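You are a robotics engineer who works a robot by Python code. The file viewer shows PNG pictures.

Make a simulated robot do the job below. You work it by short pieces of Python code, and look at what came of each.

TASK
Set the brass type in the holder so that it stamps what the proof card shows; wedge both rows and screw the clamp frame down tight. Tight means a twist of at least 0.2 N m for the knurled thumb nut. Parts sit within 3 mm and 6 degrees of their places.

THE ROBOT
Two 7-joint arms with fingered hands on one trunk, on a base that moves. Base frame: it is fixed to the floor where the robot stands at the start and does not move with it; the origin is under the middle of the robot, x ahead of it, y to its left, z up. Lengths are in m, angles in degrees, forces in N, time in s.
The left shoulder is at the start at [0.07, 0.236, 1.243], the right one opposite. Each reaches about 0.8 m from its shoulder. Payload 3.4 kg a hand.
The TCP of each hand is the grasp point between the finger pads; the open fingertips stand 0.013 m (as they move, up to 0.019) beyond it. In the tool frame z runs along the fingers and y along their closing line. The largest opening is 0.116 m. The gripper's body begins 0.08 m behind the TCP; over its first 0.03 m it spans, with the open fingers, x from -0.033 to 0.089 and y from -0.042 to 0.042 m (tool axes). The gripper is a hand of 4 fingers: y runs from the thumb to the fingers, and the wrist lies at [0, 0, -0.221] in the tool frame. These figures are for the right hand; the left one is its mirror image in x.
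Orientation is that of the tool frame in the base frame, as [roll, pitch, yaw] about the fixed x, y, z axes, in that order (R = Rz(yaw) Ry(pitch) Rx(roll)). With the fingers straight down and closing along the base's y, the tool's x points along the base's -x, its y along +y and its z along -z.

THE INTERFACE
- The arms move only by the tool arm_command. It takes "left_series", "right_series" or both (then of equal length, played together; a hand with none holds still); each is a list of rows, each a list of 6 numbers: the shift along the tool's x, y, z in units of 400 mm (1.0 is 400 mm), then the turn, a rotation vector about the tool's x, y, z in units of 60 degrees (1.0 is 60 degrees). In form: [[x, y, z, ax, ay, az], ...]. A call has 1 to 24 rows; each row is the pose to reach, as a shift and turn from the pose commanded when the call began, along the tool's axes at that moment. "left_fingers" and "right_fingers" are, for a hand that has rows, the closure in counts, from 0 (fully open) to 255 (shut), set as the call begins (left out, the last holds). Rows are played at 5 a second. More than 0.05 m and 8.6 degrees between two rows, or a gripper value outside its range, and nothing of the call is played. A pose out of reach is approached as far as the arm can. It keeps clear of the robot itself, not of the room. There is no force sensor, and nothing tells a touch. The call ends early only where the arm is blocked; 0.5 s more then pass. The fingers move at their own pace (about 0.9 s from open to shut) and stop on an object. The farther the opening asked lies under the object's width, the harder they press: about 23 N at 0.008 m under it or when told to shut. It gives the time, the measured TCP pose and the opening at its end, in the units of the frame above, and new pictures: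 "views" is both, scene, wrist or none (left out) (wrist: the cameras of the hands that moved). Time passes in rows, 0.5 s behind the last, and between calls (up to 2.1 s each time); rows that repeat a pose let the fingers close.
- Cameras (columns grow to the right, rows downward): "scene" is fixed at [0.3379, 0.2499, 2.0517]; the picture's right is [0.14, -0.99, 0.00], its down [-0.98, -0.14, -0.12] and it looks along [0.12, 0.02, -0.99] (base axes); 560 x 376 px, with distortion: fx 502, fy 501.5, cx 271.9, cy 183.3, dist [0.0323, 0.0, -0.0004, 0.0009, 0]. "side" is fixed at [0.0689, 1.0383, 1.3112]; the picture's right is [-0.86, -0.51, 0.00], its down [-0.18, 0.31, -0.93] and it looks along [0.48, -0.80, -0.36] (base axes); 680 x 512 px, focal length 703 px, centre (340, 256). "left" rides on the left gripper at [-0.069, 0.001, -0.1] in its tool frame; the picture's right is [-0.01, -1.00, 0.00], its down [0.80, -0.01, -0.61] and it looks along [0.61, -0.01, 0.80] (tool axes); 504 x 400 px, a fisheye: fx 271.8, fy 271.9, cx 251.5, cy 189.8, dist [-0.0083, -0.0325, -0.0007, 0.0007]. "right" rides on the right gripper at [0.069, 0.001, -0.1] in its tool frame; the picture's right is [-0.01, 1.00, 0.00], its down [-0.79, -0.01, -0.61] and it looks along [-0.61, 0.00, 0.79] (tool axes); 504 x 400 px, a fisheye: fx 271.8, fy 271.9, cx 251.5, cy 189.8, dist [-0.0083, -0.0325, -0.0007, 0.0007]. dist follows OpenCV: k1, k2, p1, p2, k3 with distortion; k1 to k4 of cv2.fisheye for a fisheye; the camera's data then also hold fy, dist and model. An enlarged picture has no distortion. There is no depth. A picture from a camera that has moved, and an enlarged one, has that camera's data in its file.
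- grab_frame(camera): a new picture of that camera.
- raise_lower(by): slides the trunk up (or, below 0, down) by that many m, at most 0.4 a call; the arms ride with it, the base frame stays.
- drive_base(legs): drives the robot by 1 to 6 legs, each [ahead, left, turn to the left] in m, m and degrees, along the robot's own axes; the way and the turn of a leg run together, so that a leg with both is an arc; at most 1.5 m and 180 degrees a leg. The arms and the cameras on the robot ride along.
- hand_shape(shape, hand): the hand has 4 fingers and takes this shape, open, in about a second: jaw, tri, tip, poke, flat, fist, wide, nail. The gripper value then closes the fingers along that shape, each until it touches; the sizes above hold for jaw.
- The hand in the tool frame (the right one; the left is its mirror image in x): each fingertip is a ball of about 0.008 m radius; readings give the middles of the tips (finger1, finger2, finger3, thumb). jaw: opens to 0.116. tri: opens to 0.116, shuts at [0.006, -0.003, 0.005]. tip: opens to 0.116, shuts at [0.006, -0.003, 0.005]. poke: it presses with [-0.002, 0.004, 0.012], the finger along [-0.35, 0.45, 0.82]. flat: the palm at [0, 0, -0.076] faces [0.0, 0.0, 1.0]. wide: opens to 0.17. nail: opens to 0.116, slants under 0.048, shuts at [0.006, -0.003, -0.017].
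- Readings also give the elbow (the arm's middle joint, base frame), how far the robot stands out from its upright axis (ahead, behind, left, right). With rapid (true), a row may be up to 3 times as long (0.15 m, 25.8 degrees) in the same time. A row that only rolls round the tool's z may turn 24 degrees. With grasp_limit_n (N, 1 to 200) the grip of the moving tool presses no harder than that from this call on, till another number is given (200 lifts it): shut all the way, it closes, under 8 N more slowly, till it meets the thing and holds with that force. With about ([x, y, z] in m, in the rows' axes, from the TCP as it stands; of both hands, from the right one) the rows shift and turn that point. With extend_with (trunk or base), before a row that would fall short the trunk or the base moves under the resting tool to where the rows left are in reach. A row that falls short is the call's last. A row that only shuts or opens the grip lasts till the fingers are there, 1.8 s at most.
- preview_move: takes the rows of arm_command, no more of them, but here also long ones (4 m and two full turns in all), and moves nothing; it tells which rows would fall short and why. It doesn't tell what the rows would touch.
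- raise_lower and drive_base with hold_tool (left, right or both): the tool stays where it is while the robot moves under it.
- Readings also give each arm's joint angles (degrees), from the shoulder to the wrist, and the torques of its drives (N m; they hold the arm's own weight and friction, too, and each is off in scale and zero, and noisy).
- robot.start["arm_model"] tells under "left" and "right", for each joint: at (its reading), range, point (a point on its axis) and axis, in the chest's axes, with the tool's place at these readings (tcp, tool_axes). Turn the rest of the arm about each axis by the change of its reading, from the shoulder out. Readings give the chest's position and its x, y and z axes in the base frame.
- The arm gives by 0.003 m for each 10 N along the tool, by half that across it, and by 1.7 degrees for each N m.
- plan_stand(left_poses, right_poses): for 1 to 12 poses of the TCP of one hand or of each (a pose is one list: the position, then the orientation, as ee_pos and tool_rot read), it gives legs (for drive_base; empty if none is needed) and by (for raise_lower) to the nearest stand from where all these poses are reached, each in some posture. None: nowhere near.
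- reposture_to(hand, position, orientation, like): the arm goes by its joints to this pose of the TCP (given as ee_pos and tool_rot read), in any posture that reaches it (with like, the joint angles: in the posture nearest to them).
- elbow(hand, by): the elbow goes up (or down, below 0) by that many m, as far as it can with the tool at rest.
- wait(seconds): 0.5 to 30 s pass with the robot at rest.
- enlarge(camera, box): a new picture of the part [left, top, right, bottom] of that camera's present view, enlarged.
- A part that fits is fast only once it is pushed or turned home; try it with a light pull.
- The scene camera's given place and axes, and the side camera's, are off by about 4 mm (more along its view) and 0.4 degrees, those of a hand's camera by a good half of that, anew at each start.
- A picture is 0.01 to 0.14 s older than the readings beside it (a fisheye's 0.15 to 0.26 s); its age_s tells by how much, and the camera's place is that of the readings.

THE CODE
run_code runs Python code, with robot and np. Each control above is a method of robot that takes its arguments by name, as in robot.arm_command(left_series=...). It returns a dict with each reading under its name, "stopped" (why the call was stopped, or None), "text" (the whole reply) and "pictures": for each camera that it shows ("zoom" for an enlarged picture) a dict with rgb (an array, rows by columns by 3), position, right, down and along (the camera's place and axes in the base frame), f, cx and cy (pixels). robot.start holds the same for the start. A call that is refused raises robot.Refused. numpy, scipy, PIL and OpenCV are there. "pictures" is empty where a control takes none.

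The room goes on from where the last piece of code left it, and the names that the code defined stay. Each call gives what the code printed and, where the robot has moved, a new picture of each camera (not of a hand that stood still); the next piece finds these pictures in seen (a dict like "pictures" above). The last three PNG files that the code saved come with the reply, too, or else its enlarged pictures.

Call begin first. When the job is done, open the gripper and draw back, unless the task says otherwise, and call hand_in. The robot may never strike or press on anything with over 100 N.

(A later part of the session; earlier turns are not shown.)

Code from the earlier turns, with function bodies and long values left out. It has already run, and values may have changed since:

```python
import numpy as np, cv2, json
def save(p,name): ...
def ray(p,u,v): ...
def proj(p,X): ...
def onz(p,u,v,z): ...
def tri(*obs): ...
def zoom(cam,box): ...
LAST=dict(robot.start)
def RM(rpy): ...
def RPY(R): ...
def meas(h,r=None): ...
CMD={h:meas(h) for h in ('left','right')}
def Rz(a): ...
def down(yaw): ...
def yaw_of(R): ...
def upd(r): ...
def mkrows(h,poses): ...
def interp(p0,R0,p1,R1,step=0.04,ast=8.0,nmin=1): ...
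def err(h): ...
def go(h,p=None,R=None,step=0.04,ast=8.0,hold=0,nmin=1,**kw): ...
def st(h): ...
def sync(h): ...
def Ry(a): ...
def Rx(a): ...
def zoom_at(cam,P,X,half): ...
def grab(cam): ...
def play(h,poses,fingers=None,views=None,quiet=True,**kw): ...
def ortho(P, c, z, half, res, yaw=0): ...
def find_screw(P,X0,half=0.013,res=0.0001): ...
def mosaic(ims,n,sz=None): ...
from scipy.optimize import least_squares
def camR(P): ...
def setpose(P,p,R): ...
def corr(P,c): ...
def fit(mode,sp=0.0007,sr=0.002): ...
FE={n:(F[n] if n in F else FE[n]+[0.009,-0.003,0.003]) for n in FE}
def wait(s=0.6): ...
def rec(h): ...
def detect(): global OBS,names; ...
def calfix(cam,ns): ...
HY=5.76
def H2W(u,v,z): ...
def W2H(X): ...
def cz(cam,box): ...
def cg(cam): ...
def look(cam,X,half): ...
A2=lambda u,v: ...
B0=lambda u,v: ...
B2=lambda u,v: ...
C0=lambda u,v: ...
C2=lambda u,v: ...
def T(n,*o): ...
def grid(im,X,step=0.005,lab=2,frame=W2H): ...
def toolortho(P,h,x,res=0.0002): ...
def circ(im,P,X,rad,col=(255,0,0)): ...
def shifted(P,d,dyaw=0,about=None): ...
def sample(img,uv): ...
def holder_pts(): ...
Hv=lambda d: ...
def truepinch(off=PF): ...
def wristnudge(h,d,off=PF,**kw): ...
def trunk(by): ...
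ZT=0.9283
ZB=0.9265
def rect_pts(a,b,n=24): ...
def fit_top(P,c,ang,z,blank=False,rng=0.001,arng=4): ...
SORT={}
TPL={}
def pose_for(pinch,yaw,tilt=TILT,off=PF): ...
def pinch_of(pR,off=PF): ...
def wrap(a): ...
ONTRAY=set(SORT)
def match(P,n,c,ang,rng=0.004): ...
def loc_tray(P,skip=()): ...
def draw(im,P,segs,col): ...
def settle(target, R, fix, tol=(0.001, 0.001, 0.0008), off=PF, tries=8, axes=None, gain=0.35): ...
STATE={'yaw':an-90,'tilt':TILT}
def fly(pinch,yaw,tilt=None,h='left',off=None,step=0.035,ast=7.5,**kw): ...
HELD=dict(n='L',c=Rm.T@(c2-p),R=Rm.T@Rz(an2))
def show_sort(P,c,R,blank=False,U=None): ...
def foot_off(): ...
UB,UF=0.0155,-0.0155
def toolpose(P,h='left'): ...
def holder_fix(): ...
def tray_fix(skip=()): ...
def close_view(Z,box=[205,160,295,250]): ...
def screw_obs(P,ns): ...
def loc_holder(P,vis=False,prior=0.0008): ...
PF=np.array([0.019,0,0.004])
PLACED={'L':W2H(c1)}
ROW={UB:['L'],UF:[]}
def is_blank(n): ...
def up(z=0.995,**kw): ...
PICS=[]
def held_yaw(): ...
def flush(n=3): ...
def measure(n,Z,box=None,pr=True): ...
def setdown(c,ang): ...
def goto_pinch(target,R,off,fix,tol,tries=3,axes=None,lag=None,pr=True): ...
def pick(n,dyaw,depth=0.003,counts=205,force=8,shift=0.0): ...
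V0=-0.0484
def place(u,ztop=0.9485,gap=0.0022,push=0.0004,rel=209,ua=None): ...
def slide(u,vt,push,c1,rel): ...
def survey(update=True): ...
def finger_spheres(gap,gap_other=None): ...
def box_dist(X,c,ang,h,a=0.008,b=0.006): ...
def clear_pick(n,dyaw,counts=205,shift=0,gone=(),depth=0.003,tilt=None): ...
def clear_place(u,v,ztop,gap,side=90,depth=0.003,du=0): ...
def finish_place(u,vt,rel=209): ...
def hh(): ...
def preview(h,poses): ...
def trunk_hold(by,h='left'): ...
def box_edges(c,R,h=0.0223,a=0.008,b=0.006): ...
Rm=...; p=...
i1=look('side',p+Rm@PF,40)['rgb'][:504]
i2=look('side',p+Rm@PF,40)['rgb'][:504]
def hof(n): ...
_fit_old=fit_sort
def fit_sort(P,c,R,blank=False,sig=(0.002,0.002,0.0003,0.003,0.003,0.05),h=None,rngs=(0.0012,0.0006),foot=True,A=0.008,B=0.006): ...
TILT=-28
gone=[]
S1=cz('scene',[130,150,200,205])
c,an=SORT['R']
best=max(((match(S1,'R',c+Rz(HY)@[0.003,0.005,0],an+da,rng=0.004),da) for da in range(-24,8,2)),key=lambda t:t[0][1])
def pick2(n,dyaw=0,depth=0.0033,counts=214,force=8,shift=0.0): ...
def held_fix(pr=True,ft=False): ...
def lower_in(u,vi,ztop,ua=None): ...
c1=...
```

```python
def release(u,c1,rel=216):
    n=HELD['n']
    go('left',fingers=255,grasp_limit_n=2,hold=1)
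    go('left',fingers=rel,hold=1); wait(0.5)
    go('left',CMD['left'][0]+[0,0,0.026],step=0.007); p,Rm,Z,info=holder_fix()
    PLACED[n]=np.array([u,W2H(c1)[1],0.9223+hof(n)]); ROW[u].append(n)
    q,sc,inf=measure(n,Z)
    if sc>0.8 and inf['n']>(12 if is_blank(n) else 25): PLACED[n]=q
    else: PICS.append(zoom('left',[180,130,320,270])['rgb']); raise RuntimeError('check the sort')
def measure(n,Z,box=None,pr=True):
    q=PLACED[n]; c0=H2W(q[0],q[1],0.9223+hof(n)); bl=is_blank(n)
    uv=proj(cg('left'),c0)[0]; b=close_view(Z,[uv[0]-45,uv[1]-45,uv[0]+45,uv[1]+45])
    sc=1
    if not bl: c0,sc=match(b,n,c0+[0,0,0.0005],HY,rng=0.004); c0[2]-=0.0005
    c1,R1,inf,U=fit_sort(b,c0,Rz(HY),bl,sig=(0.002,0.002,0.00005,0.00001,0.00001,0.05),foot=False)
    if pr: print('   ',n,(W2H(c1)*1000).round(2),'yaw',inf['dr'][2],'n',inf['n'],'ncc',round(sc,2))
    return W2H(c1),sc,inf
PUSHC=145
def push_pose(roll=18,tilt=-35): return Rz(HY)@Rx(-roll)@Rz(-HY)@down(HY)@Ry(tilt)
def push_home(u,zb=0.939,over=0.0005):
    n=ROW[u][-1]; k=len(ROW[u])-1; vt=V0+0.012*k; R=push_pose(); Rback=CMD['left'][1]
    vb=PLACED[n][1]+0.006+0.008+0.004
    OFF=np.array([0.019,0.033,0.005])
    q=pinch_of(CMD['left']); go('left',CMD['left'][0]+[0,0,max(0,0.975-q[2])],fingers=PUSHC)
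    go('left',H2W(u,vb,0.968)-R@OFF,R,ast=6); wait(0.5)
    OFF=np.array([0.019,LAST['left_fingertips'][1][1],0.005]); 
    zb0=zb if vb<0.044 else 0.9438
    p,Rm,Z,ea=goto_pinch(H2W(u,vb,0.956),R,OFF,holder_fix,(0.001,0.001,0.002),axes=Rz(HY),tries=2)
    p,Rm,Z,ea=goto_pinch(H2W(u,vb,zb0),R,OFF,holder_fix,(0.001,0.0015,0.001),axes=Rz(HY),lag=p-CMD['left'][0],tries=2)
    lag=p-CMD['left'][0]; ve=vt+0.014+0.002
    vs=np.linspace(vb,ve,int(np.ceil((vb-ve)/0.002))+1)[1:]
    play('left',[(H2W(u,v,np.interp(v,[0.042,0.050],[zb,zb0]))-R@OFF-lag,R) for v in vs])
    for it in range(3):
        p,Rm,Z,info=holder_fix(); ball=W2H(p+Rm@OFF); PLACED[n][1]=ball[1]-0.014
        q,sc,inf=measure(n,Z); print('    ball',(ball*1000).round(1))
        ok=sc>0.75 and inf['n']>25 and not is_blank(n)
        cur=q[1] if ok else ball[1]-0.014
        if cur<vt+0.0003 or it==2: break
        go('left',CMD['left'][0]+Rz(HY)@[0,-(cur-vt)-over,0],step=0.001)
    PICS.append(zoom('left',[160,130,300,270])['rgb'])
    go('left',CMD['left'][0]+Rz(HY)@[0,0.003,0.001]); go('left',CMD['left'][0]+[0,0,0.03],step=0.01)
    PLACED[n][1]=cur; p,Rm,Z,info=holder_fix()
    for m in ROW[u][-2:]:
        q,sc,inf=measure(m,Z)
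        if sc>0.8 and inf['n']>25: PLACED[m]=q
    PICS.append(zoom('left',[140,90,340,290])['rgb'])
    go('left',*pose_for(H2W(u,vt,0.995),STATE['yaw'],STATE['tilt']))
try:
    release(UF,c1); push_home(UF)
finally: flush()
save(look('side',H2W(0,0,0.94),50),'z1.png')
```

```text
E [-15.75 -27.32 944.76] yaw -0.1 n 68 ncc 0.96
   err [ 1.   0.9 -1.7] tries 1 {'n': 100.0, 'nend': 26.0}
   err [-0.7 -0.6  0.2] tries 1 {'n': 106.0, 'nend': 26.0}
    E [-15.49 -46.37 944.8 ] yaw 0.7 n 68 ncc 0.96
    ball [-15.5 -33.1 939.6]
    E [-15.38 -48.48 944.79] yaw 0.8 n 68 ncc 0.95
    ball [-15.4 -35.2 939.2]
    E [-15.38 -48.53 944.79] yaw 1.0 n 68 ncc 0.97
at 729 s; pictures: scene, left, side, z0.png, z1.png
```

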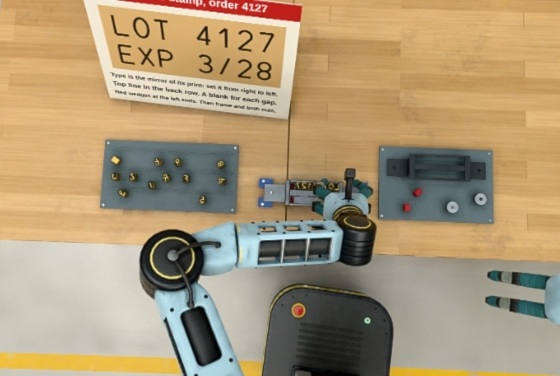

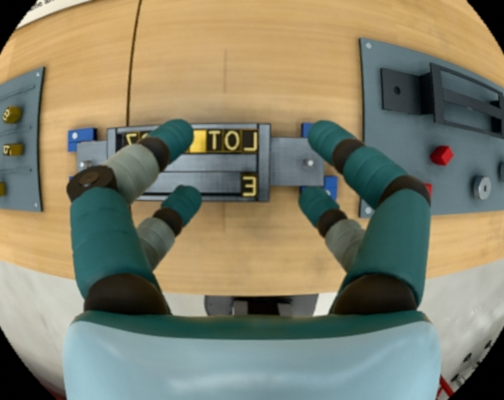

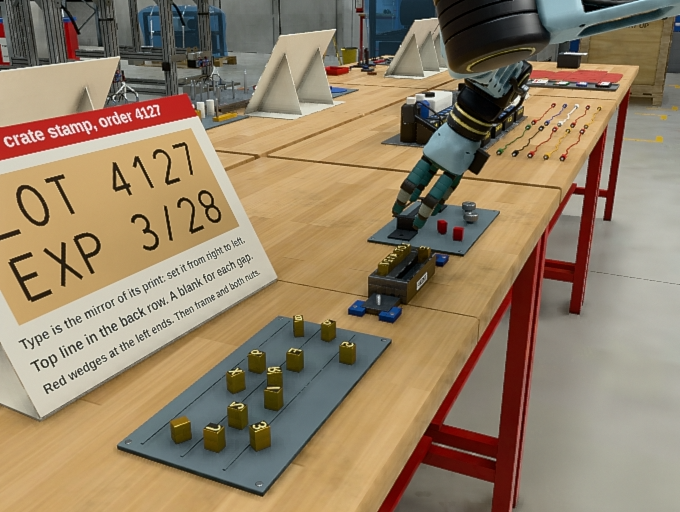

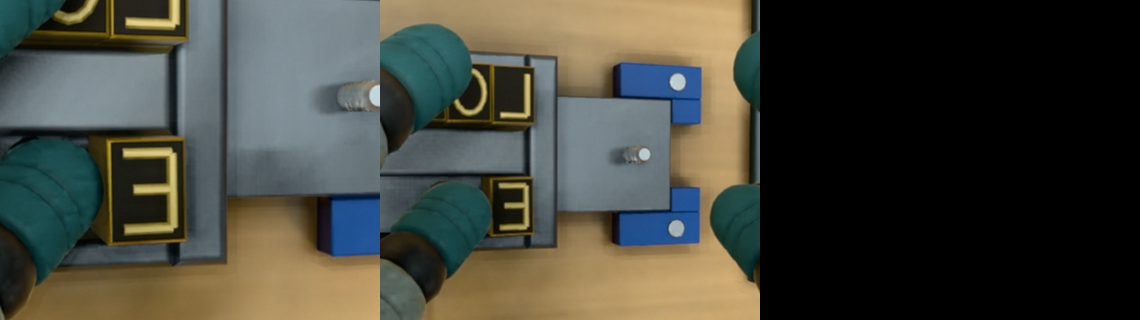

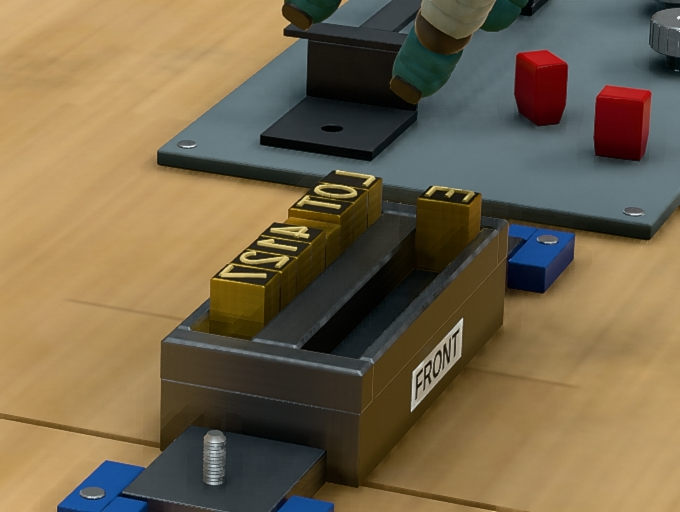

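```python
def set_front(n,extra=0.0365,**kw):
    pick2(n,**kw); c1=lower_in(UF,PLACED[ROW[UF][-1]][1]+extra,0.9223+hof(n),ua=UF-0.0001); release(UF,c1); push_home(UF,zb=0.939 if not is_blank(n) else 0.9378)
try:
    set_front('X'); set_front('P')
finally: flush(4)
```

```text
pick X yaw 70.2 [(10.8, '/'), (11.4, 'R')]
   seen [ 0.02 -0.36 -0.1 ] dang 0.2 ncc 0.96 68 3 lag [ 0.03  0.56 -1.75]
   err [ 0.1 -0.2 -0.6] tries 5 {'n': 5, 'res': 0.25413500021242985}
   gripped n 50 [ 0.05  0.12 -0.04] [-0.2 -0.   0.3] ncc 0.93 tips mid -0.1 c [17.3 -0.9  0.3]
   lifted n 50 [-0.    0.04 -0.22] [-0.1 -0.1  0. ]
place X yaw -0.4 in at -12.0
   err [ 0.6 -0.9 -1. ] tries 2 {'n': 75.0, 'nend': 327.0}
   err [ 0.  -0.8 -1. ] tries 3 {'n': 63.0, 'nend': 323.0}
   foot [-15.3 -12.3 931.6] top [-15.6 -12.4 954.1] rpy [ 0.3 -0.7 -0.4] inhand n 49 [-0.01 -0.01 -0.37] lag [ 0.31 -0.23 -1.94] 70.0 324.0
   foot [-16.  -12.4 926.1] top [-16.3 -12.6 948.6] rpy [ 0.3 -0.7 -0.2] inhand n 48 [-0.01  0.02 -0.47] lag [-0.33 -0.4  -1.33] 75.0 325.0
   foot [-15.8 -11.5 921.9] top [-16.  -11.6 944.4] rpy [ 0.3 -0.7 -0.4] inhand n 49 [-0.01 -0.01 -0.4 ] lag [-0.14  0.55 -1.37] 86.0 326.0
    X [-15.65 -11.25 944.76] yaw -0.5 n 68 ncc 0.95
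   err [ 0.6  0.3 -0.2] tries 1 {'n': 123.0, 'nend': 39.0}
   err [ 0.1 -0.7  0.4] tries 1 {'n': 116.0, 'nend': 129.0}
    X [-15.48 -32.37 944.79] yaw 1.6 n 68 ncc 0.92
    ball [-16.1 -19.1 939.5]
    X [-15.5  -37.18 944.83] yaw 0.6 n 40 ncc 0.94
    ball [-16.1 -24.6 938.8]
    E [-15.43 -48.96 944.8 ] yaw 0.4 n 68 ncc 0.97
    X [-15.45 -37.42 944.81] yaw 0.9 n 54 ncc 0.95
pick P yaw 85.8 [(7.0, '8'), (20.2, '5')]
   seen [-0.23 -0.65 -0.03] dang 0.2 ncc 0.96 68 2 lag [ 1.36  1.22 -1.27]
   err [-0.2  0.6  0.2] tries 2 {'n': 2, 'res': 0.08172985165999513}
   gripped n 49 [ 0.05  0.14 -0.04] [-0.3  0.  -0.8] ncc 0.93 tips mid 0.6 c [17.   1.1  0.6]
   lifted n 49 [-0.11  0.13 -0.2 ] [-0.3  0.   0.2]
place P yaw 0.3 in at -0.9
   err [ 0.3 -0.6  0.8] tries 1 {'n': 75.0, 'nend': 223.0}
   err [-0.3  0.7 -0.7] tries 2 {'n': 74.0, 'nend': 424.0}
   foot [-15.7  -0.6 931.2] top [-15.9  -0.6 953.7] rpy [-0.1 -0.5 -0.1] inhand n 47 [-0.06  0.01 -0.32] lag [ 0.54 -0.02 -0.44] 64.0 423.0
   foot [-15.4  -0.8 925.7] top [-15.6  -0.8 948.2] rpy [-0.1 -0.5 -0. ] inhand n 49 [-0.05  0.03 -0.39] lag [ 0.9  -0.16 -0.32] 72.0 424.0
   foot [-15.8  -0.4 921.6] top [-15.9  -0.3 944.1] rpy [-0.1 -0.5  0. ] inhand n 50 [-0.07 -0.07 -0.23] lag [ 0.45  0.28 -0.85] 88.0 426.0
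    P [-15.86  -0.35 944.78] yaw -0.2 n 68 ncc 0.96
   err [ 0.3  0.3 -0.9] tries 1 {'n': 115.0, 'nend': 126.0}
   err [-0.2 -0.  -0.3] tries 1 {'n': 100.0, 'nend': 113.0}
    P [-15.91 -22.22 944.8 ] yaw -0.3 n 68 ncc 0.96
    ball [-15.5  -8.8 939.5]
    P [-15.77 -24.55 944.82] yaw -2.2 n 57 ncc 0.94
    ball [-15.2 -11.  940.5]
    X [-15.47 -37.1  944.82] yaw 0.5 n 57 ncc 0.96
    P [-15.84 -25.35 944.8 ] yaw -0.5 n 52 ncc 0.95
at 817 s; pictures: scene, left, side, z0.png
```

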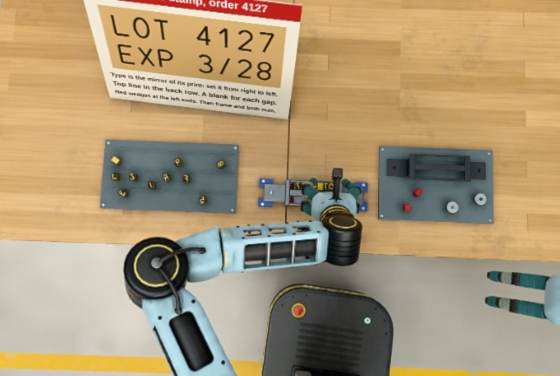

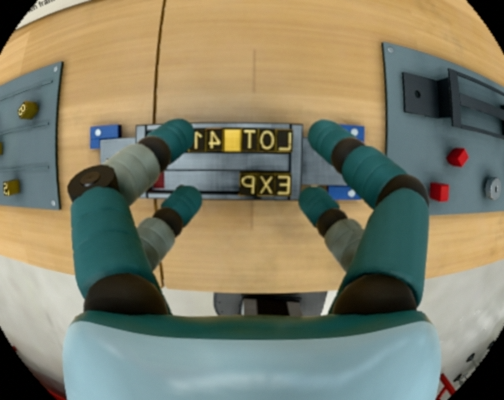

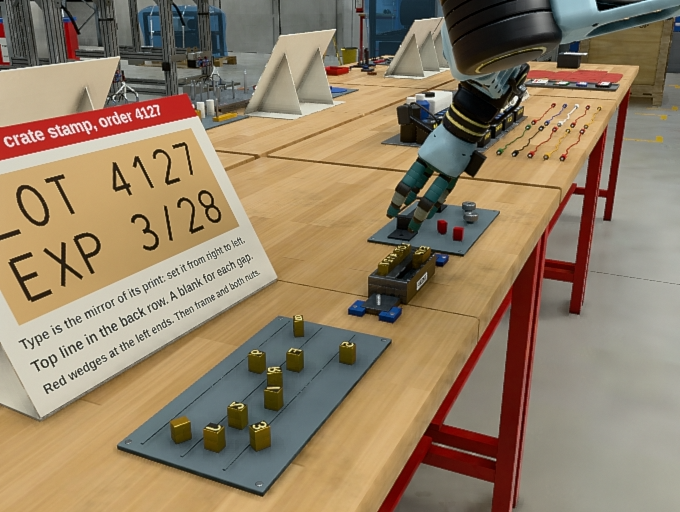

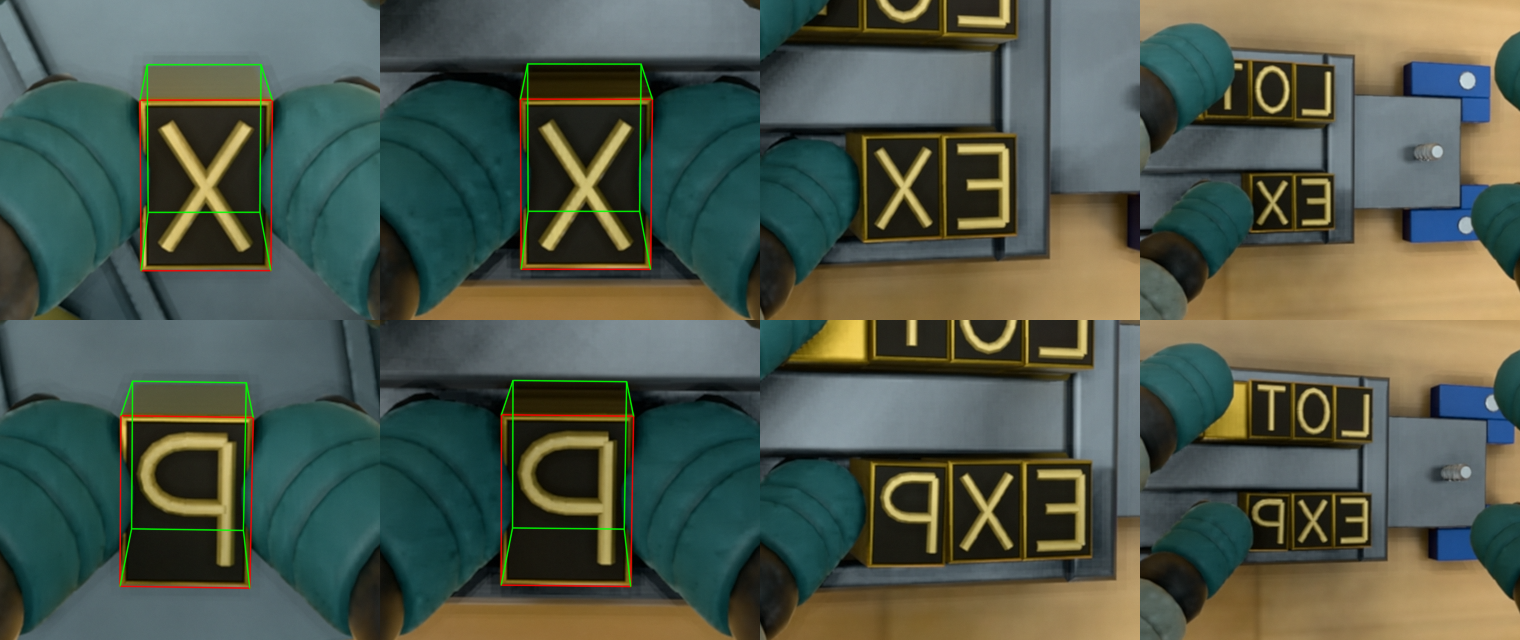

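```python
SORT['b1'][0][2]=0.9261
sh=max((0.0006,-0.0006),key=lambda s:clear_pick('b1',0,218,s)[0][0])
try:
    set_front('b1',extra=0.0385,counts=218,shift=sh)
finally: flush(4)
```

```text
pick b1 yaw 65.8 [(-0.7, 'J'), (31.8, '3')]
   seen [0.36 0.7  0.02] dang -0.5 ncc 1 40 1 lag [ 1.46  0.92 -1.14]
   err [ 0.6 -0.3 -0.3] tries 1 {'n': 1, 'res': 0.02015400932869893}
   gripped n 38 [-0.23  0.08 -0.01] [ 1.1 -0.  -0.1] ncc 1 tips mid -0.3 c [17.9 -0.5  0.4]
   lifted n 43 [-0.05  0.   -0.26] [ 0.2  0.3 -0.7]
place b1 yaw 0.8 in at 13.2
   err [-0.7  0.1 -0. ] tries 1 {'n': 80.0, 'nend': 329.0}
   err [ 0.3 -0.1 -0.5] tries 2 {'n': 64.0, 'nend': 322.0}
   foot [-15.3  13.8 932.7] top [-14.8  14.  953.2] rpy [-0.4  1.4  1.1] inhand n 6 [0.04 0.   0.32] lag [ 0.19  1.45 -0.09] 66.0 222.0
   foot [-15.2  13.4 927. ] top [-14.7  13.5 947.5] rpy [-0.4  1.3 -0.3] inhand n 18 [-0.11 -0.    0.66] lag [0.32 1.09 0.3 ] 64.0 121.0
   foot [-15.4  13.1 924.4] top [-14.9  13.3 944.9] rpy [-0.5  1.3 -0.5] inhand n 19 [-0.15 -0.11  0.75] lag [0.   0.94 1.69] 67.0 122.0
    b1 [-15.38  13.5  942.82] yaw 0.6 n 40 ncc 1
   err [ 0.3 -0.8  0.4] tries 2 {'n': 101.0, 'nend': 113.0}
   err [-0.4  0.5  0.4] tries 2 {'n': 98.0, 'nend': 13.0}
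    b1 [-15.59 -10.57 942.8 ] yaw 1.6 n 20 ncc 1
    ball [-16.3   3.4 937.6]
    b1 [-15.78 -13.83 942.8 ] yaw -0.2 n 31 ncc 1
    ball [-16.5   1.  937.1]
    P [-15.73 -25.03 944.82] yaw 0.4 n 49 ncc 0.96
    b1 [-15.64 -13.9  942.81] yaw 0.1 n 34 ncc 1
at 863 s; pictures: scene, left, side, z0.png
```

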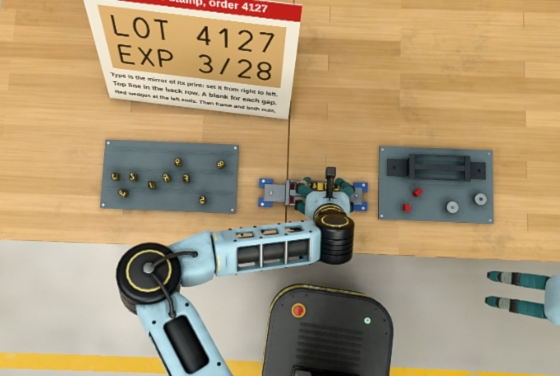

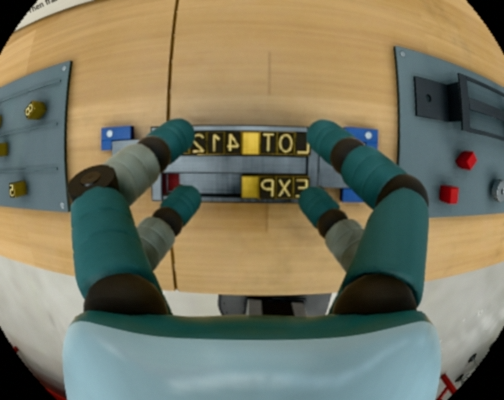

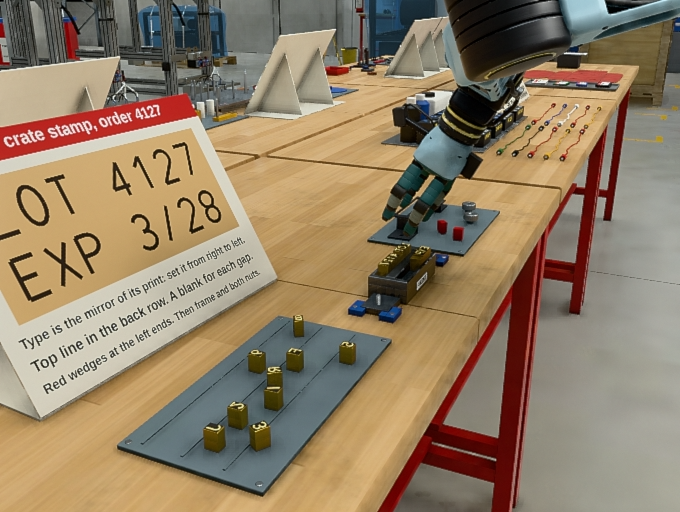

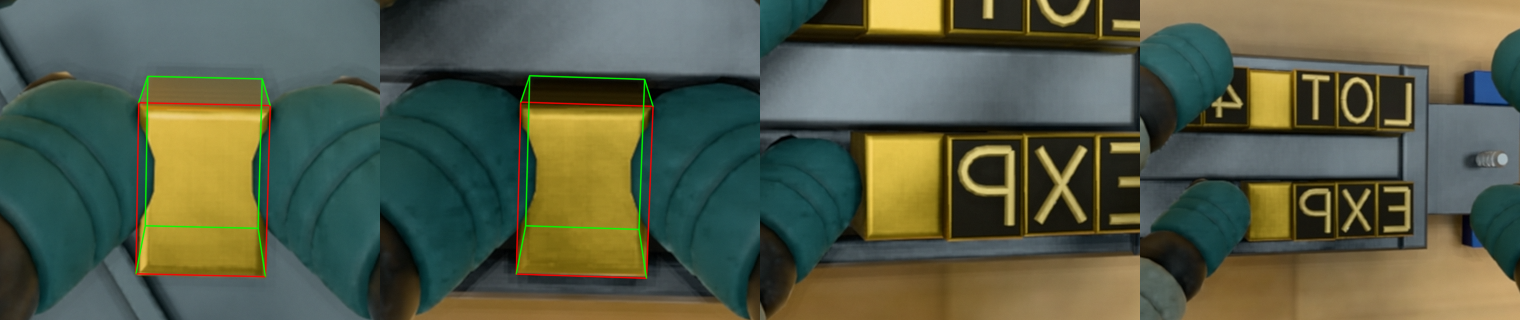

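```python
PLACED['b1'][1]=-0.0128
def loc_tray(P,skip=()):
    ob=[]
    for n in ONTRAY:
        if n[0]=='b' or n in skip: continue
        c,ang=SORT[n]; c=np.r_[c[:2],0.9288]; uv=proj(P,c)[0]
        if not(25<uv[0]<P['rgb'].shape[1]-25 and 25<uv[1]<P['rgb'].shape[0]-25): continue
        X,s=match(P,n,c,ang)
        if s>0.85: ob.append((n,c,X-P['position']))
    for n,X in screw_obs(P,['yBL','yFL','yBR','yFR']): ob.append((n,FE[n],X-P['position']))
    def res(x):
        o=P['position']+x
        return np.r_[np.concatenate([(o+d*(c[2]-o[2])/d[2]-c)[:2]/0.00025 for n,c,d in ob]) if ob else [],x/0.0007]
    s=least_squares(res,np.zeros(3),loss='soft_l1',x_scale=0.001)
    return s.x,dict(n=len(ob),res=round(float(np.abs(s.fun[:-3]).max()*0.25),2) if ob else -1)
_=survey()
try:
    set_front('3',extra=0.036); set_front('/',extra=0.036)
finally: flush(4)
```

```text
moved/unseen: []
pick 3 yaw 64.5 [(3.8, '2b'), (6.1, 'J')]
   seen [-0.31 -0.35 -0.06] dang 0.4 ncc 0.96 68 1 lag [-0.29  0.07 -0.72]
   err [0.3 0.1 0.3] tries 1 {'n': 2, 'res': 0.04}
   gripped n 63 [0.18 0.08 0.02] [-0.1 -0.1 -0.2] ncc 0.96 tips mid -0.8 c [18.2 -0.3  1.2]
   lifted n 47 [-0.03  0.    0.02] [ 0.4 -0.  -0. ]
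place 3 yaw 0.2 in at 23.2
   err [-0.3 -0.1  0.1] tries 2 {'n': 82.0, 'nend': 336.0}
   err [ 0.2  0.3 -0.2] tries 1 {'n': 74.0, 'nend': 132.0}
   foot [-15.1  24.6 931.6] top [-14.9  24.4 954.1] rpy [0.4 0.4 0.1] inhand n 44 [-0.1  -0.16  0.11] lag [-0.2  -0.53 -1.1 ] 80.0 130.0
   foot [-15.2  24.8 925.1] top [-15.   24.7 947.6] rpy [0.4 0.4 0. ] inhand n 44 [-0.09 -0.11 -0.01] lag [-0.28 -0.28 -1.95] 70.0 126.0
   foot [-15.2  24.5 921.7] top [-15.1  24.4 944.2] rpy [0.4 0.4 0.1] inhand n 44 [-0.1  -0.07 -0.06] lag [-0.28 -0.49 -2.46] 80.0 127.0
    3 [-15.29  24.11 944.77] yaw 0.3 n 68 ncc 0.95
   err [ 0.1 -0.2 -1.4] tries 1 {'n': 97.0, 'nend': 216.0}
   err [-0.8  0.1  0.3] tries 1 {'n': 96.0, 'nend': 16.0}
    3 [-15.59   2.19 944.79] yaw -2.9 n 68 ncc 0.93
    ball [-13.9  15.7 940.3]
    3 [-15.78  -0.75 944.8 ] yaw -1.0 n 57 ncc 0.94
    ball [-14.9  12.3 939.8]
    b1 [-15.78 -12.8  942.8 ] yaw -0.4 n 20 ncc 1
    3 [-15.83  -0.71 944.81] yaw -0.8 n 56 ncc 0.96
pick / yaw 9.6 [(5.8, 'R'), (11.2, '2b')]
   seen [-0.45  0.07 -0.03] dang -0.8 ncc 0.97 68 1 lag [ 0.92 -1.4   0.12]
   err [-0.6  0.2 -0.4] tries 2 {'n': 2, 'res': 0.12}
   gripped n 43 [-0.03  0.14 -0.02] [-0.3  0.  -0.3] ncc 0.95 tips mid -1.7 c [16.9 -1.   0.2]
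   lifted n 52 [-0.    0.03 -0.17] [-0.4 -0.   0. ]
place / yaw 0.2 in at 35.3
   err [ 0.4  0.7 -0.3] tries 2 {'n': 78.0, 'nend': 128.0}
   err [-0.2 -0.5 -0. ] tries 2 {'n': 88.0, 'nend': 134.0}
   foot [-15.6  34.  931.6] top [-15.8  34.  954.1] rpy [-0.  -0.5 -0.3] inhand n 48 [-0.04  0.   -0.35] lag [ 1.31 -0.51 -0.64] 91.0 139.0
   foot [-14.5  33.7 925.9] top [-14.7  33.7 948.4] rpy [ 0.1 -0.4 -0.2] inhand n 48 [-0.06 -0.08 -0.03] lag [ 2.33 -0.85 -0.72] 93.0 136.0
   foot [-15.   34.5 921.8] top [-15.2  34.5 944.3] rpy [ 0.1 -0.4 -0.1] inhand n 49 [-0.11  0.04 -0.28] lag [ 1.98  0.03 -0.98] 94.0 134.0
    / [-15.12  34.96 944.77] yaw -0.0 n 68 ncc 0.96
   err [ 0.9 -0.3 -0.5] tries 1 {'n': 79.0, 'nend': 103.0}
   err [0.3 0.7 0.7] tries 1 {'n': 79.0, 'nend': 100.0}
    / [-15.85  14.78 944.8 ] yaw -0.5 n 68 ncc 0.96
    ball [-15.3  28.2 938.8]
    / [-15.81  10.97 944.82] yaw 0.3 n 40 ncc 0.96
    ball [-15.2  24.3 938.7]
    3 [-15.87  -0.81 944.81] yaw -0.0 n 68 ncc 0.96
    / [-15.89  10.72 944.81] yaw 0.7 n 54 ncc 0.97
at 947 s; pictures: scene, left, side, z0.png
```

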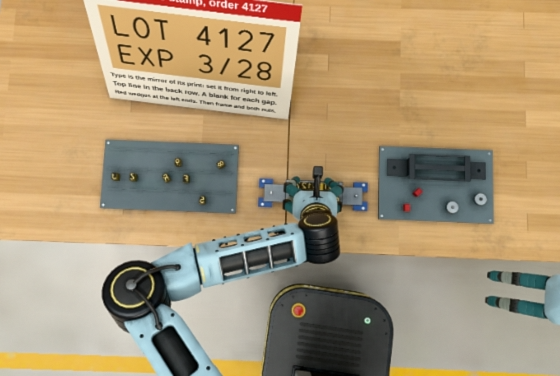

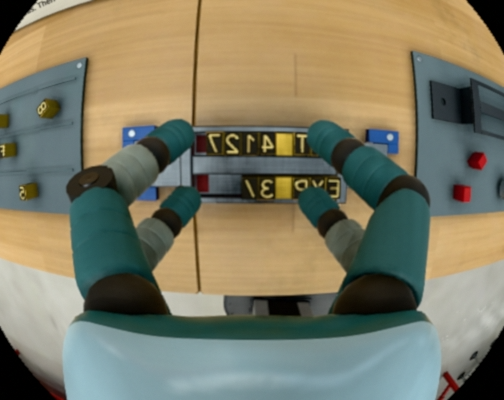

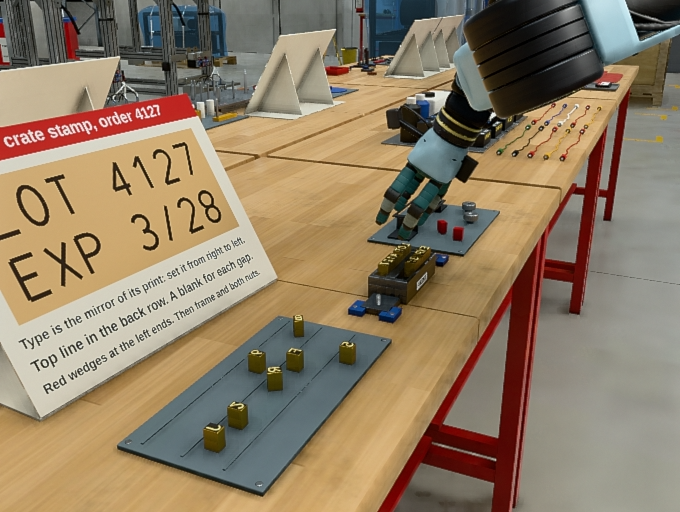

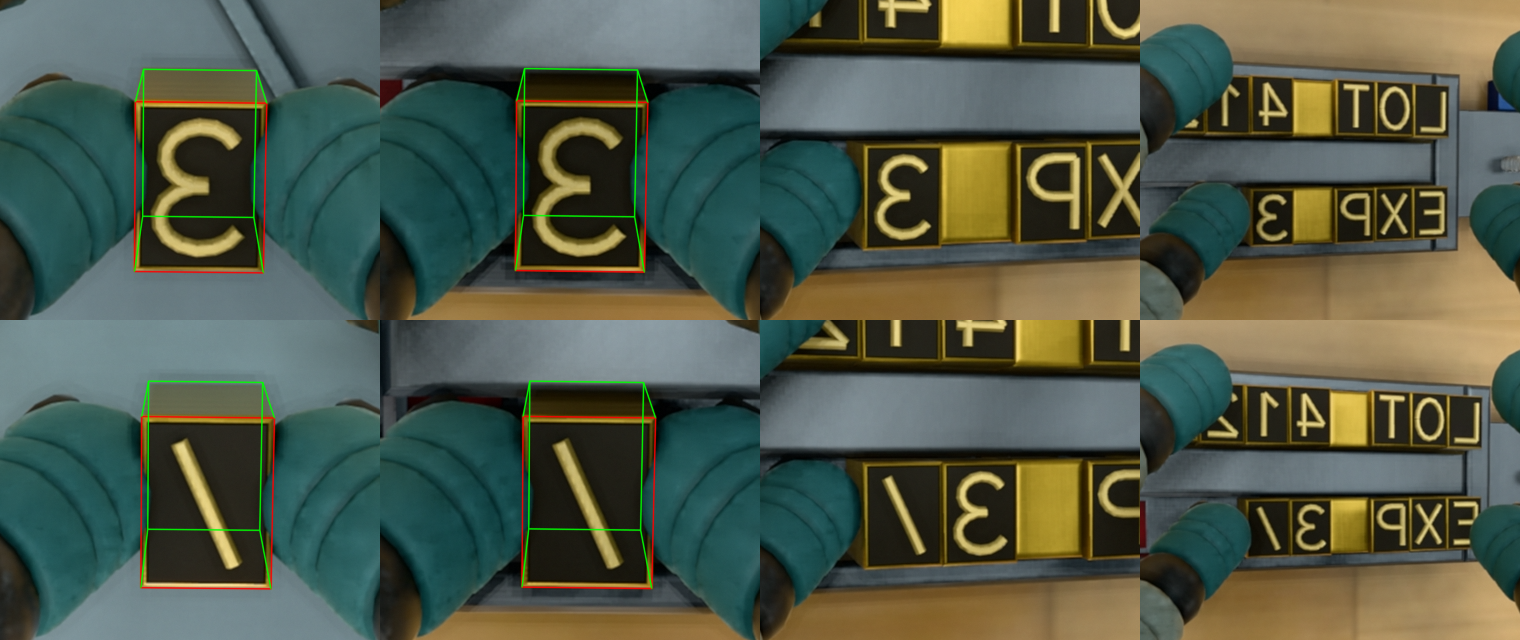

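```python
Sc=cg('scene'); Sd=cg('side')
br=tri((Sc,290,119),(Sd,277,280)); bl_=tri((Sc,108,98),(Sd,45,420)); rr=tri((Sc,300,21),(Sd,197,121))
print(br,bl_,rr)
nrm=np.cross(bl_[0]-br[0],rr[0]-br[0]); nrm/=np.linalg.norm(nrm); nrm*=-np.sign(nrm[0])
p_,R_=pose_for(SORT['2b'][0],SORT['2b'][1])
d=[round(float((p_+R_@np.array(q)-br[0])@nrm),3) for q in [(0.05,0,-0.1),(0.05,0,-0.221),(0.03,0.05,-0.04)]]; print(nrm,d)
if min(d)>0.025:
    try:
        pick2('2b',depth=0.0026); c1=lower_in(UF,0.0456,0.9452,ua=UF-0.0001); release(UF,c1,rel=221)
    finally: flush(4)
save(look('side',H2W(0,0,0.94),50),'z1.png')
```

```text
(array([0.6447, 0.2459, 0.8996]), [0.0007981822244719155, 0.0007981822244720461]) (array([0.6298, 0.6718, 0.9062]), [0.0028189324708923383, 0.002818932470892051]) (array([0.7771, 0.2523, 1.1272]), [0.0013398151946894105, 0.0013398151946891759])
[-0.8633 -0.038   0.5032] [0.144, 0.156, 0.156]
pick 2b yaw 186.6 [(3.3, 'J'), (29.6, 'R')]
NOTE: left hand out of reach, approached as far as the arm can row 4 (row 4: the arm is stretched; short by 0.013 m and 6.0 degrees)
STOPPED/SHORT None (array([  2.6249, -25.8099,  -0.7518]), array([  0.0885,  -0.0001, -13.3032]))
Traceback (most recent call last):
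  File "code59", line 10, in <module>
    pick2('2b',depth=0.0026); c1=lower_in(UF,0.0456,0.9452,ua=UF-0.0001); release(UF,c1,rel=221)
    ~~~~~^^^^^^^^^^^^^^^^^^^
  File "code54", line 8, in pick2
    up(); fly(np.r_[c[:2],0.995],yaw,TILT,fingers=counts)
          ~~~^^^^^^^^^^^^^^^^^^^^^^^^^^^^^^^^^^^^^^^^^^^^
  File "code24", line 10, in fly
    if r['bad']: raise RuntimeError('move fell short')
                 ^^^^^^^^^^^^^^^^^^^^^^^^^^^^^^^^^^^^^
RuntimeError: move fell short
at 954 s; pictures: scene, left, side
```

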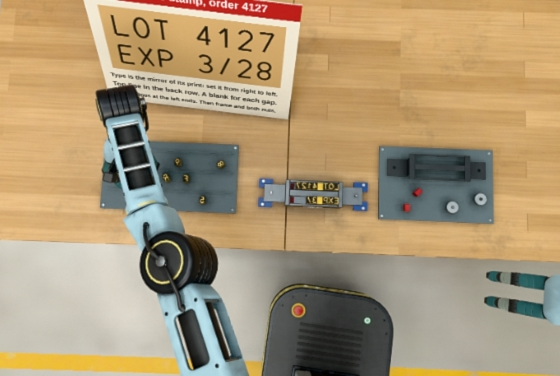

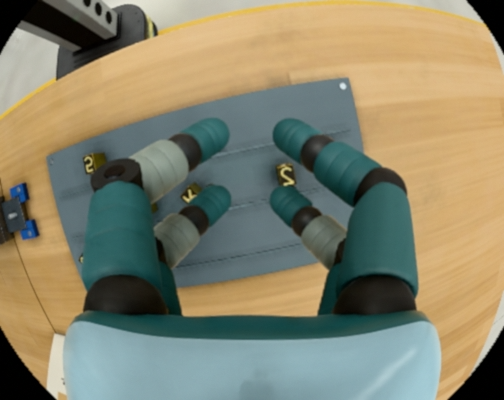

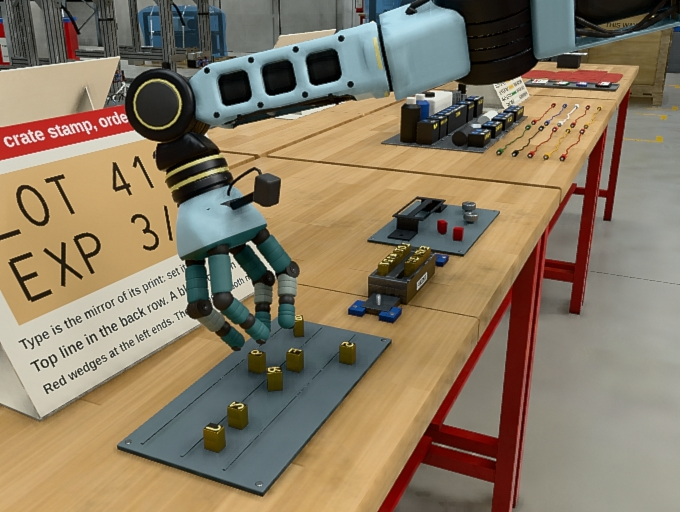

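```python
sync('left'); STATE['yaw']=yaw_of(CMD['left'][1])%360; print(STATE)
fly(H2W(0.0,0.3,1.0),STATE['yaw']-30); fly(H2W(0,0.3,1.0),HY)
ps=[pose_for(H2W(UF,0.0456+0.25*(1-t),0.995),HY+180*t,TILT) for t in np.linspace(0.1,1,10)]+[pose_for(H2W(UF,0.0456,0.942),HY+180,TILT)]
r=preview('left',ps)
if 'short' not in r['text']:
    try:
        pick2('2b',180,depth=0.0026)
        hy=held_yaw(); print(hy)
        _hy=held_yaw
        def held_yaw():
            a=_hy(); return a+360 if a<-135 else a
        c1=lower_in(UF,0.0456,0.9452,ua=UF-0.0001); release(UF,c1,rel=221)
    finally: flush(4)
save(look('side',H2W(0,0,0.94),50),'z1.png')
```

```text
{'yaw': np.float64(173.25305280655823), 'tilt': -28}
left hand would fall short: row 10, 11 (row 10: joint 7 at its end (1 is at the shoulder); short by 0.005 m and 62.0 degrees; another posture of the arm reaches the last pose; with extend_with the robot looks for a place from which the rows are in reach)
left fingertips at the last pose, as now bent (base frame): [[0.421, 0.192, 0.961], [0.454, 0.194, 0.943], [0.45, 0.23, 0.943], [0.417, 0.226, 0.961]]
at 960 s; pictures: scene, left, side, z1.png
```

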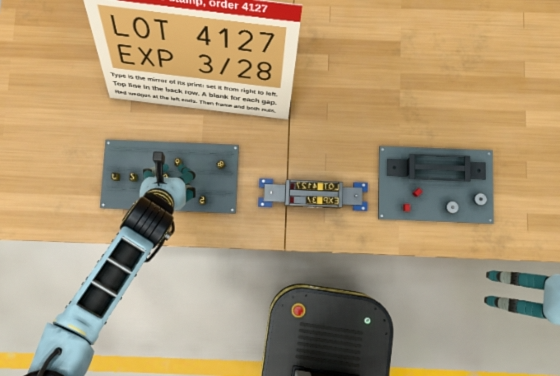

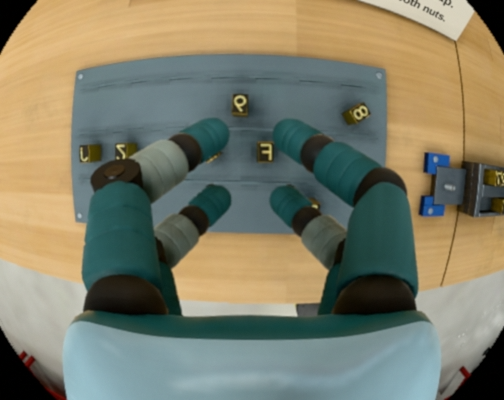

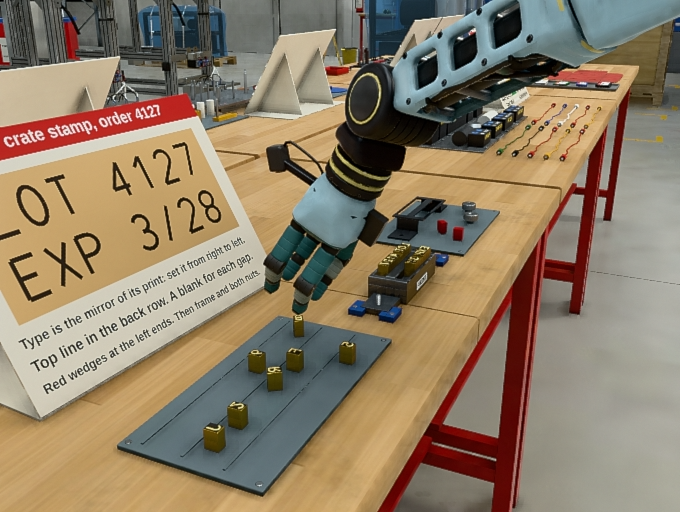

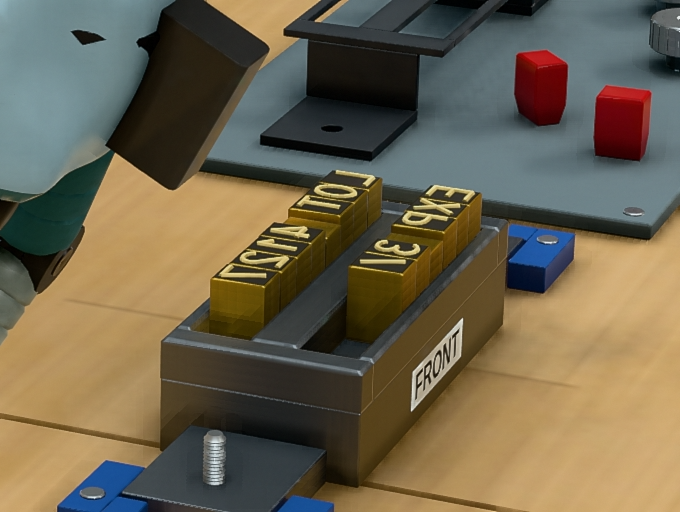

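```python
def setdown(c,ang,rel=212):
    n=HELD['n']; bl=is_blank(n); yaw=wrap(ang+held_yaw()-60)+60
    fly(np.r_[c[:2],0.995],yaw); R=CMD['left'][1]; off=foot_off()
    fly(np.r_[c[:2],0.965],yaw)
    p,Rm,Z,ea=goto_pinch(np.r_[c[:2],0.912],R,off,tray_fix,(0.003,0.003,0.003))
    p,Rm,Z,ea=goto_pinch(np.r_[c[:2],0.9056],R,off,tray_fix,(0.003,0.003,0.0008),lag=p-CMD['left'][0],tries=2)
    top=p+Rm@HELD['c']; top[2]=ZB if bl else ZT
    go('left',fingers=255,grasp_limit_n=2,hold=1); go('left',fingers=rel); wait(0.5); go('left',CMD['left'][0]+[0,0,0.025],step=0.008)
    SORT[n]=[top,ang]; ONTRAY.add(n); up()
try:
    pick2('2b',180)
    setdown(H2W(-0.025,0.330,0),HY+110)
    pick2('2b',0,depth=0.0026)
    c1=lower_in(UF,0.0456,0.9452,ua=UF-0.0001); release(UF,c1,rel=221)
finally: flush(4)
save(look('side',H2W(0,0,0.94),50),'z1.png')
```

```text
pick 2b yaw 6.6 [(2.9, 'J'), (31.2, 'R')]
   seen [-0.18 -0.37 -0.1 ] dang -0.7 ncc 0.95 68 2 lag [-3.06 -0.58  2.01]
   err [ 0.   0.6 -0.4] tries 2 {'n': 3, 'res': 0.11}
   gripped n 48 [ 0.12 -0.17  0.01] [-0.  0.  0.] ncc 0.95 tips mid -0.4 c [17.8 -0.1  0.3]
   lifted n 52 [0.   0.01 0.03] [ 0.1  0.  -0. ]
NOTE: left hand out of reach, approached as far as the arm can row 1 (row 1: joint 3, 7 at its end (1 is at the shoulder); short by 0.03 m and 1.0 degrees)
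STOPPED/SHORT None (array([-4.8085,  0.4798, 32.7482]), array([ 0.3733, -0.9961,  0.6896]))
Traceback (most recent call last):
  File "code61", line 13, in <module>
    setdown(H2W(-0.025,0.330,0),HY+110)
    ~~~~~~~^^^^^^^^^^^^^^^^^^^^^^^^^^^^
  File "code61", line 5, in setdown
    fly(np.r_[c[:2],0.965],yaw)
    ~~~^^^^^^^^^^^^^^^^^^^^^^^^
  File "code24", line 10, in fly
    if r['bad']: raise RuntimeError('move fell short')
                 ^^^^^^^^^^^^^^^^^^^^^^^^^^^^^^^^^^^^^
RuntimeError: move fell short
at 974 s; pictures: scene, left, side, z0.png
```

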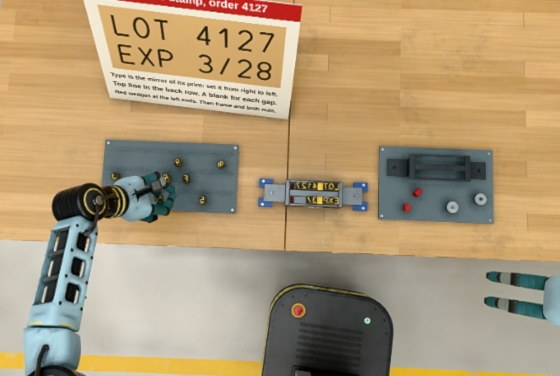

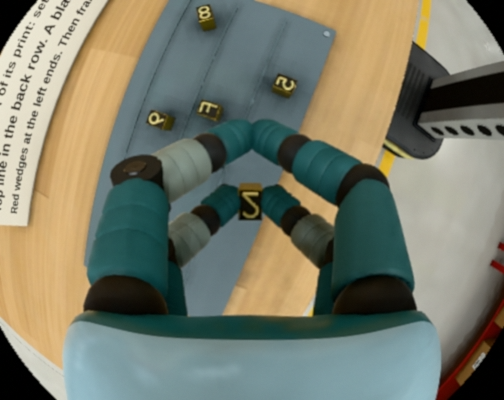

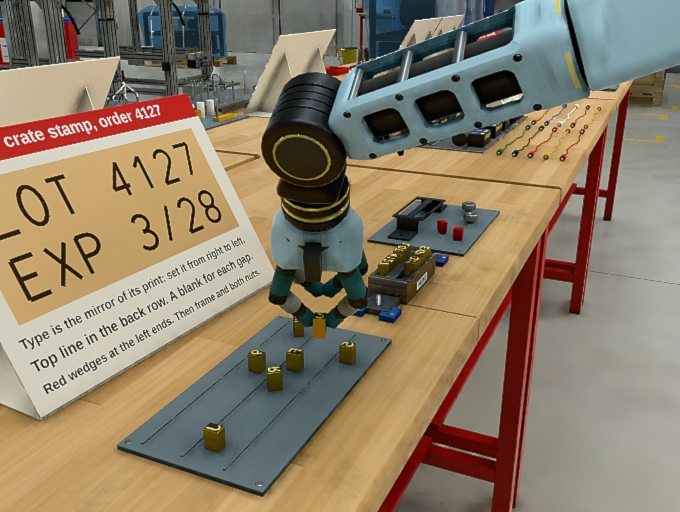

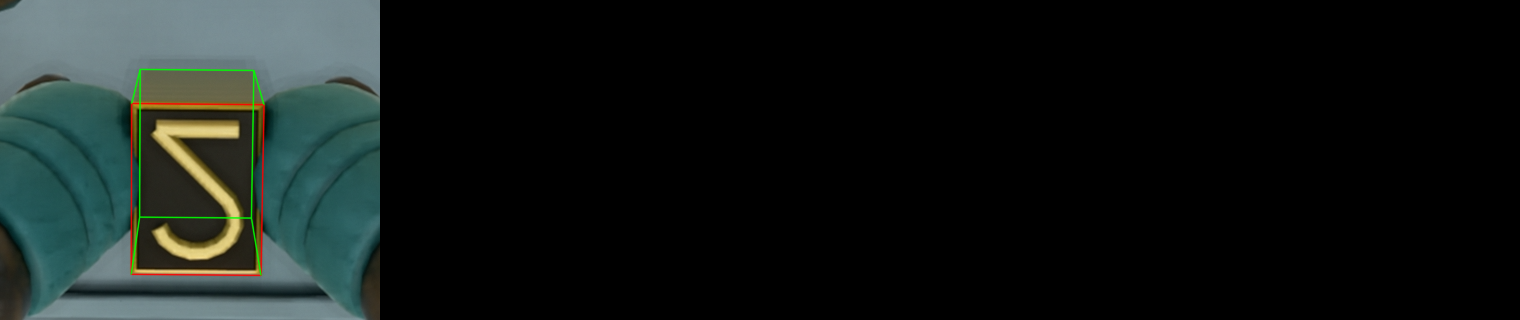

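```python
sync('left'); STATE['yaw']=yaw_of(CMD['left'][1]); print(STATE)
try:
    fly(H2W(-0.025,0.330,1.0),HY-35); st('left')
    setdown(H2W(-0.025,0.330,0),HY+145); st('left')
    pick2('2b',0,depth=0.0026); st('left')
    c1=lower_in(UF,0.0456,0.9452,ua=UF-0.0001); release(UF,c1,rel=221)
finally: flush(4)
save(look('side',H2W(0,0,0.94),50),'z1.png')
```

```text
{'yaw': np.float64(-63.43472142609282), 'tilt': -28}
left t 975.5 pos [0.4305 0.4873 1.0108] yaw -29.5 err [ 1.6 -1.  -1.7] [ 0.  -0.1 -0.2] gap 0.0031 J [113.1, 100.6, -131.8, 98.0, -79.2, 48.1, -128.5]
   err [ 1.4  1.1 -1.6] tries 1 {'n': 3, 'res': 0.11}
   err [ 0.8 -0.1 -0.4] tries 1 {'n': 4, 'res': 0.21}
left t 985.6 pos [0.4304 0.4876 1.0062] yaw -28.9 err [ 2.3  0.7 -2.1] [-0.  -0.1  0.2] gap 0.0182 J [104.8, 98.8, -126.9, 97.6, -77.1, 44.6, -128.8]
pick 2b yaw 150.8 [(15.2, 'R'), (33.6, '5')]
   seen [ 0.86 -0.15 -0.16] dang 0.4 ncc 0.95 68 2 lag [ 4.41  1.48 -3.87]
   err [-0.9 -0.4  0.4] tries 1 {'n': 3, 'res': 0.1}
   gripped n 38 [ 0.06 -0.07 -0.04] [-0.8 -0.  -0.1] ncc 0.94 tips mid 0.7 c [17.   0.3  2.6]
   lifted n 51 [ 0.    0.13 -0.6 ] [ 0.9 -0.2  0.1]
left t 999.6 pos [0.403  0.5007 1.0065] yaw 151.2 err [ 1.5 -0.5 -1.8] [0.2 0.  0. ] gap 0.0017 J [85.4, 64.2, -109.4, 75.1, -94.6, 93.3, 73.1]
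place 2b yaw 0.1 in at 45.6
   err [-0.  -0.1 -0.5] tries 3 {'n': 83.0, 'nend': 126.0}
   err [-0.2  0.5 -0.8] tries 2 {'n': 92.0, 'nend': 128.0}
   foot [-15.4  46.2 931.9] top [-15.2  46.  954.4] rpy [0.7 0.5 0.1] inhand n 38 [-0.04 -0.02 -0.32] lag [ 2.65 -0.06 -1.9 ] 91.0 128.0
   foot [-14.2  46.1 926.4] top [-14.   45.9 948.9] rpy [ 0.6  0.6 -0. ] inhand n 38 [-0.04 -0.12  0.4 ] lag [ 3.81 -0.1  -1.92] 86.0 125.0
   foot [-14.4  46.2 923.9] top [-14.1  46.  946.4] rpy [0.6 0.6 0.1] inhand n 38 [-0.3  -0.03  0.53] lag [ 3.78  0.22 -1.24] 76.0 113.0
    2b [-15.44  45.39 944.77] yaw -1.3 n 68 ncc 0.92
at 1019 s; pictures: scene, left, side, z0.png, z1.png
```

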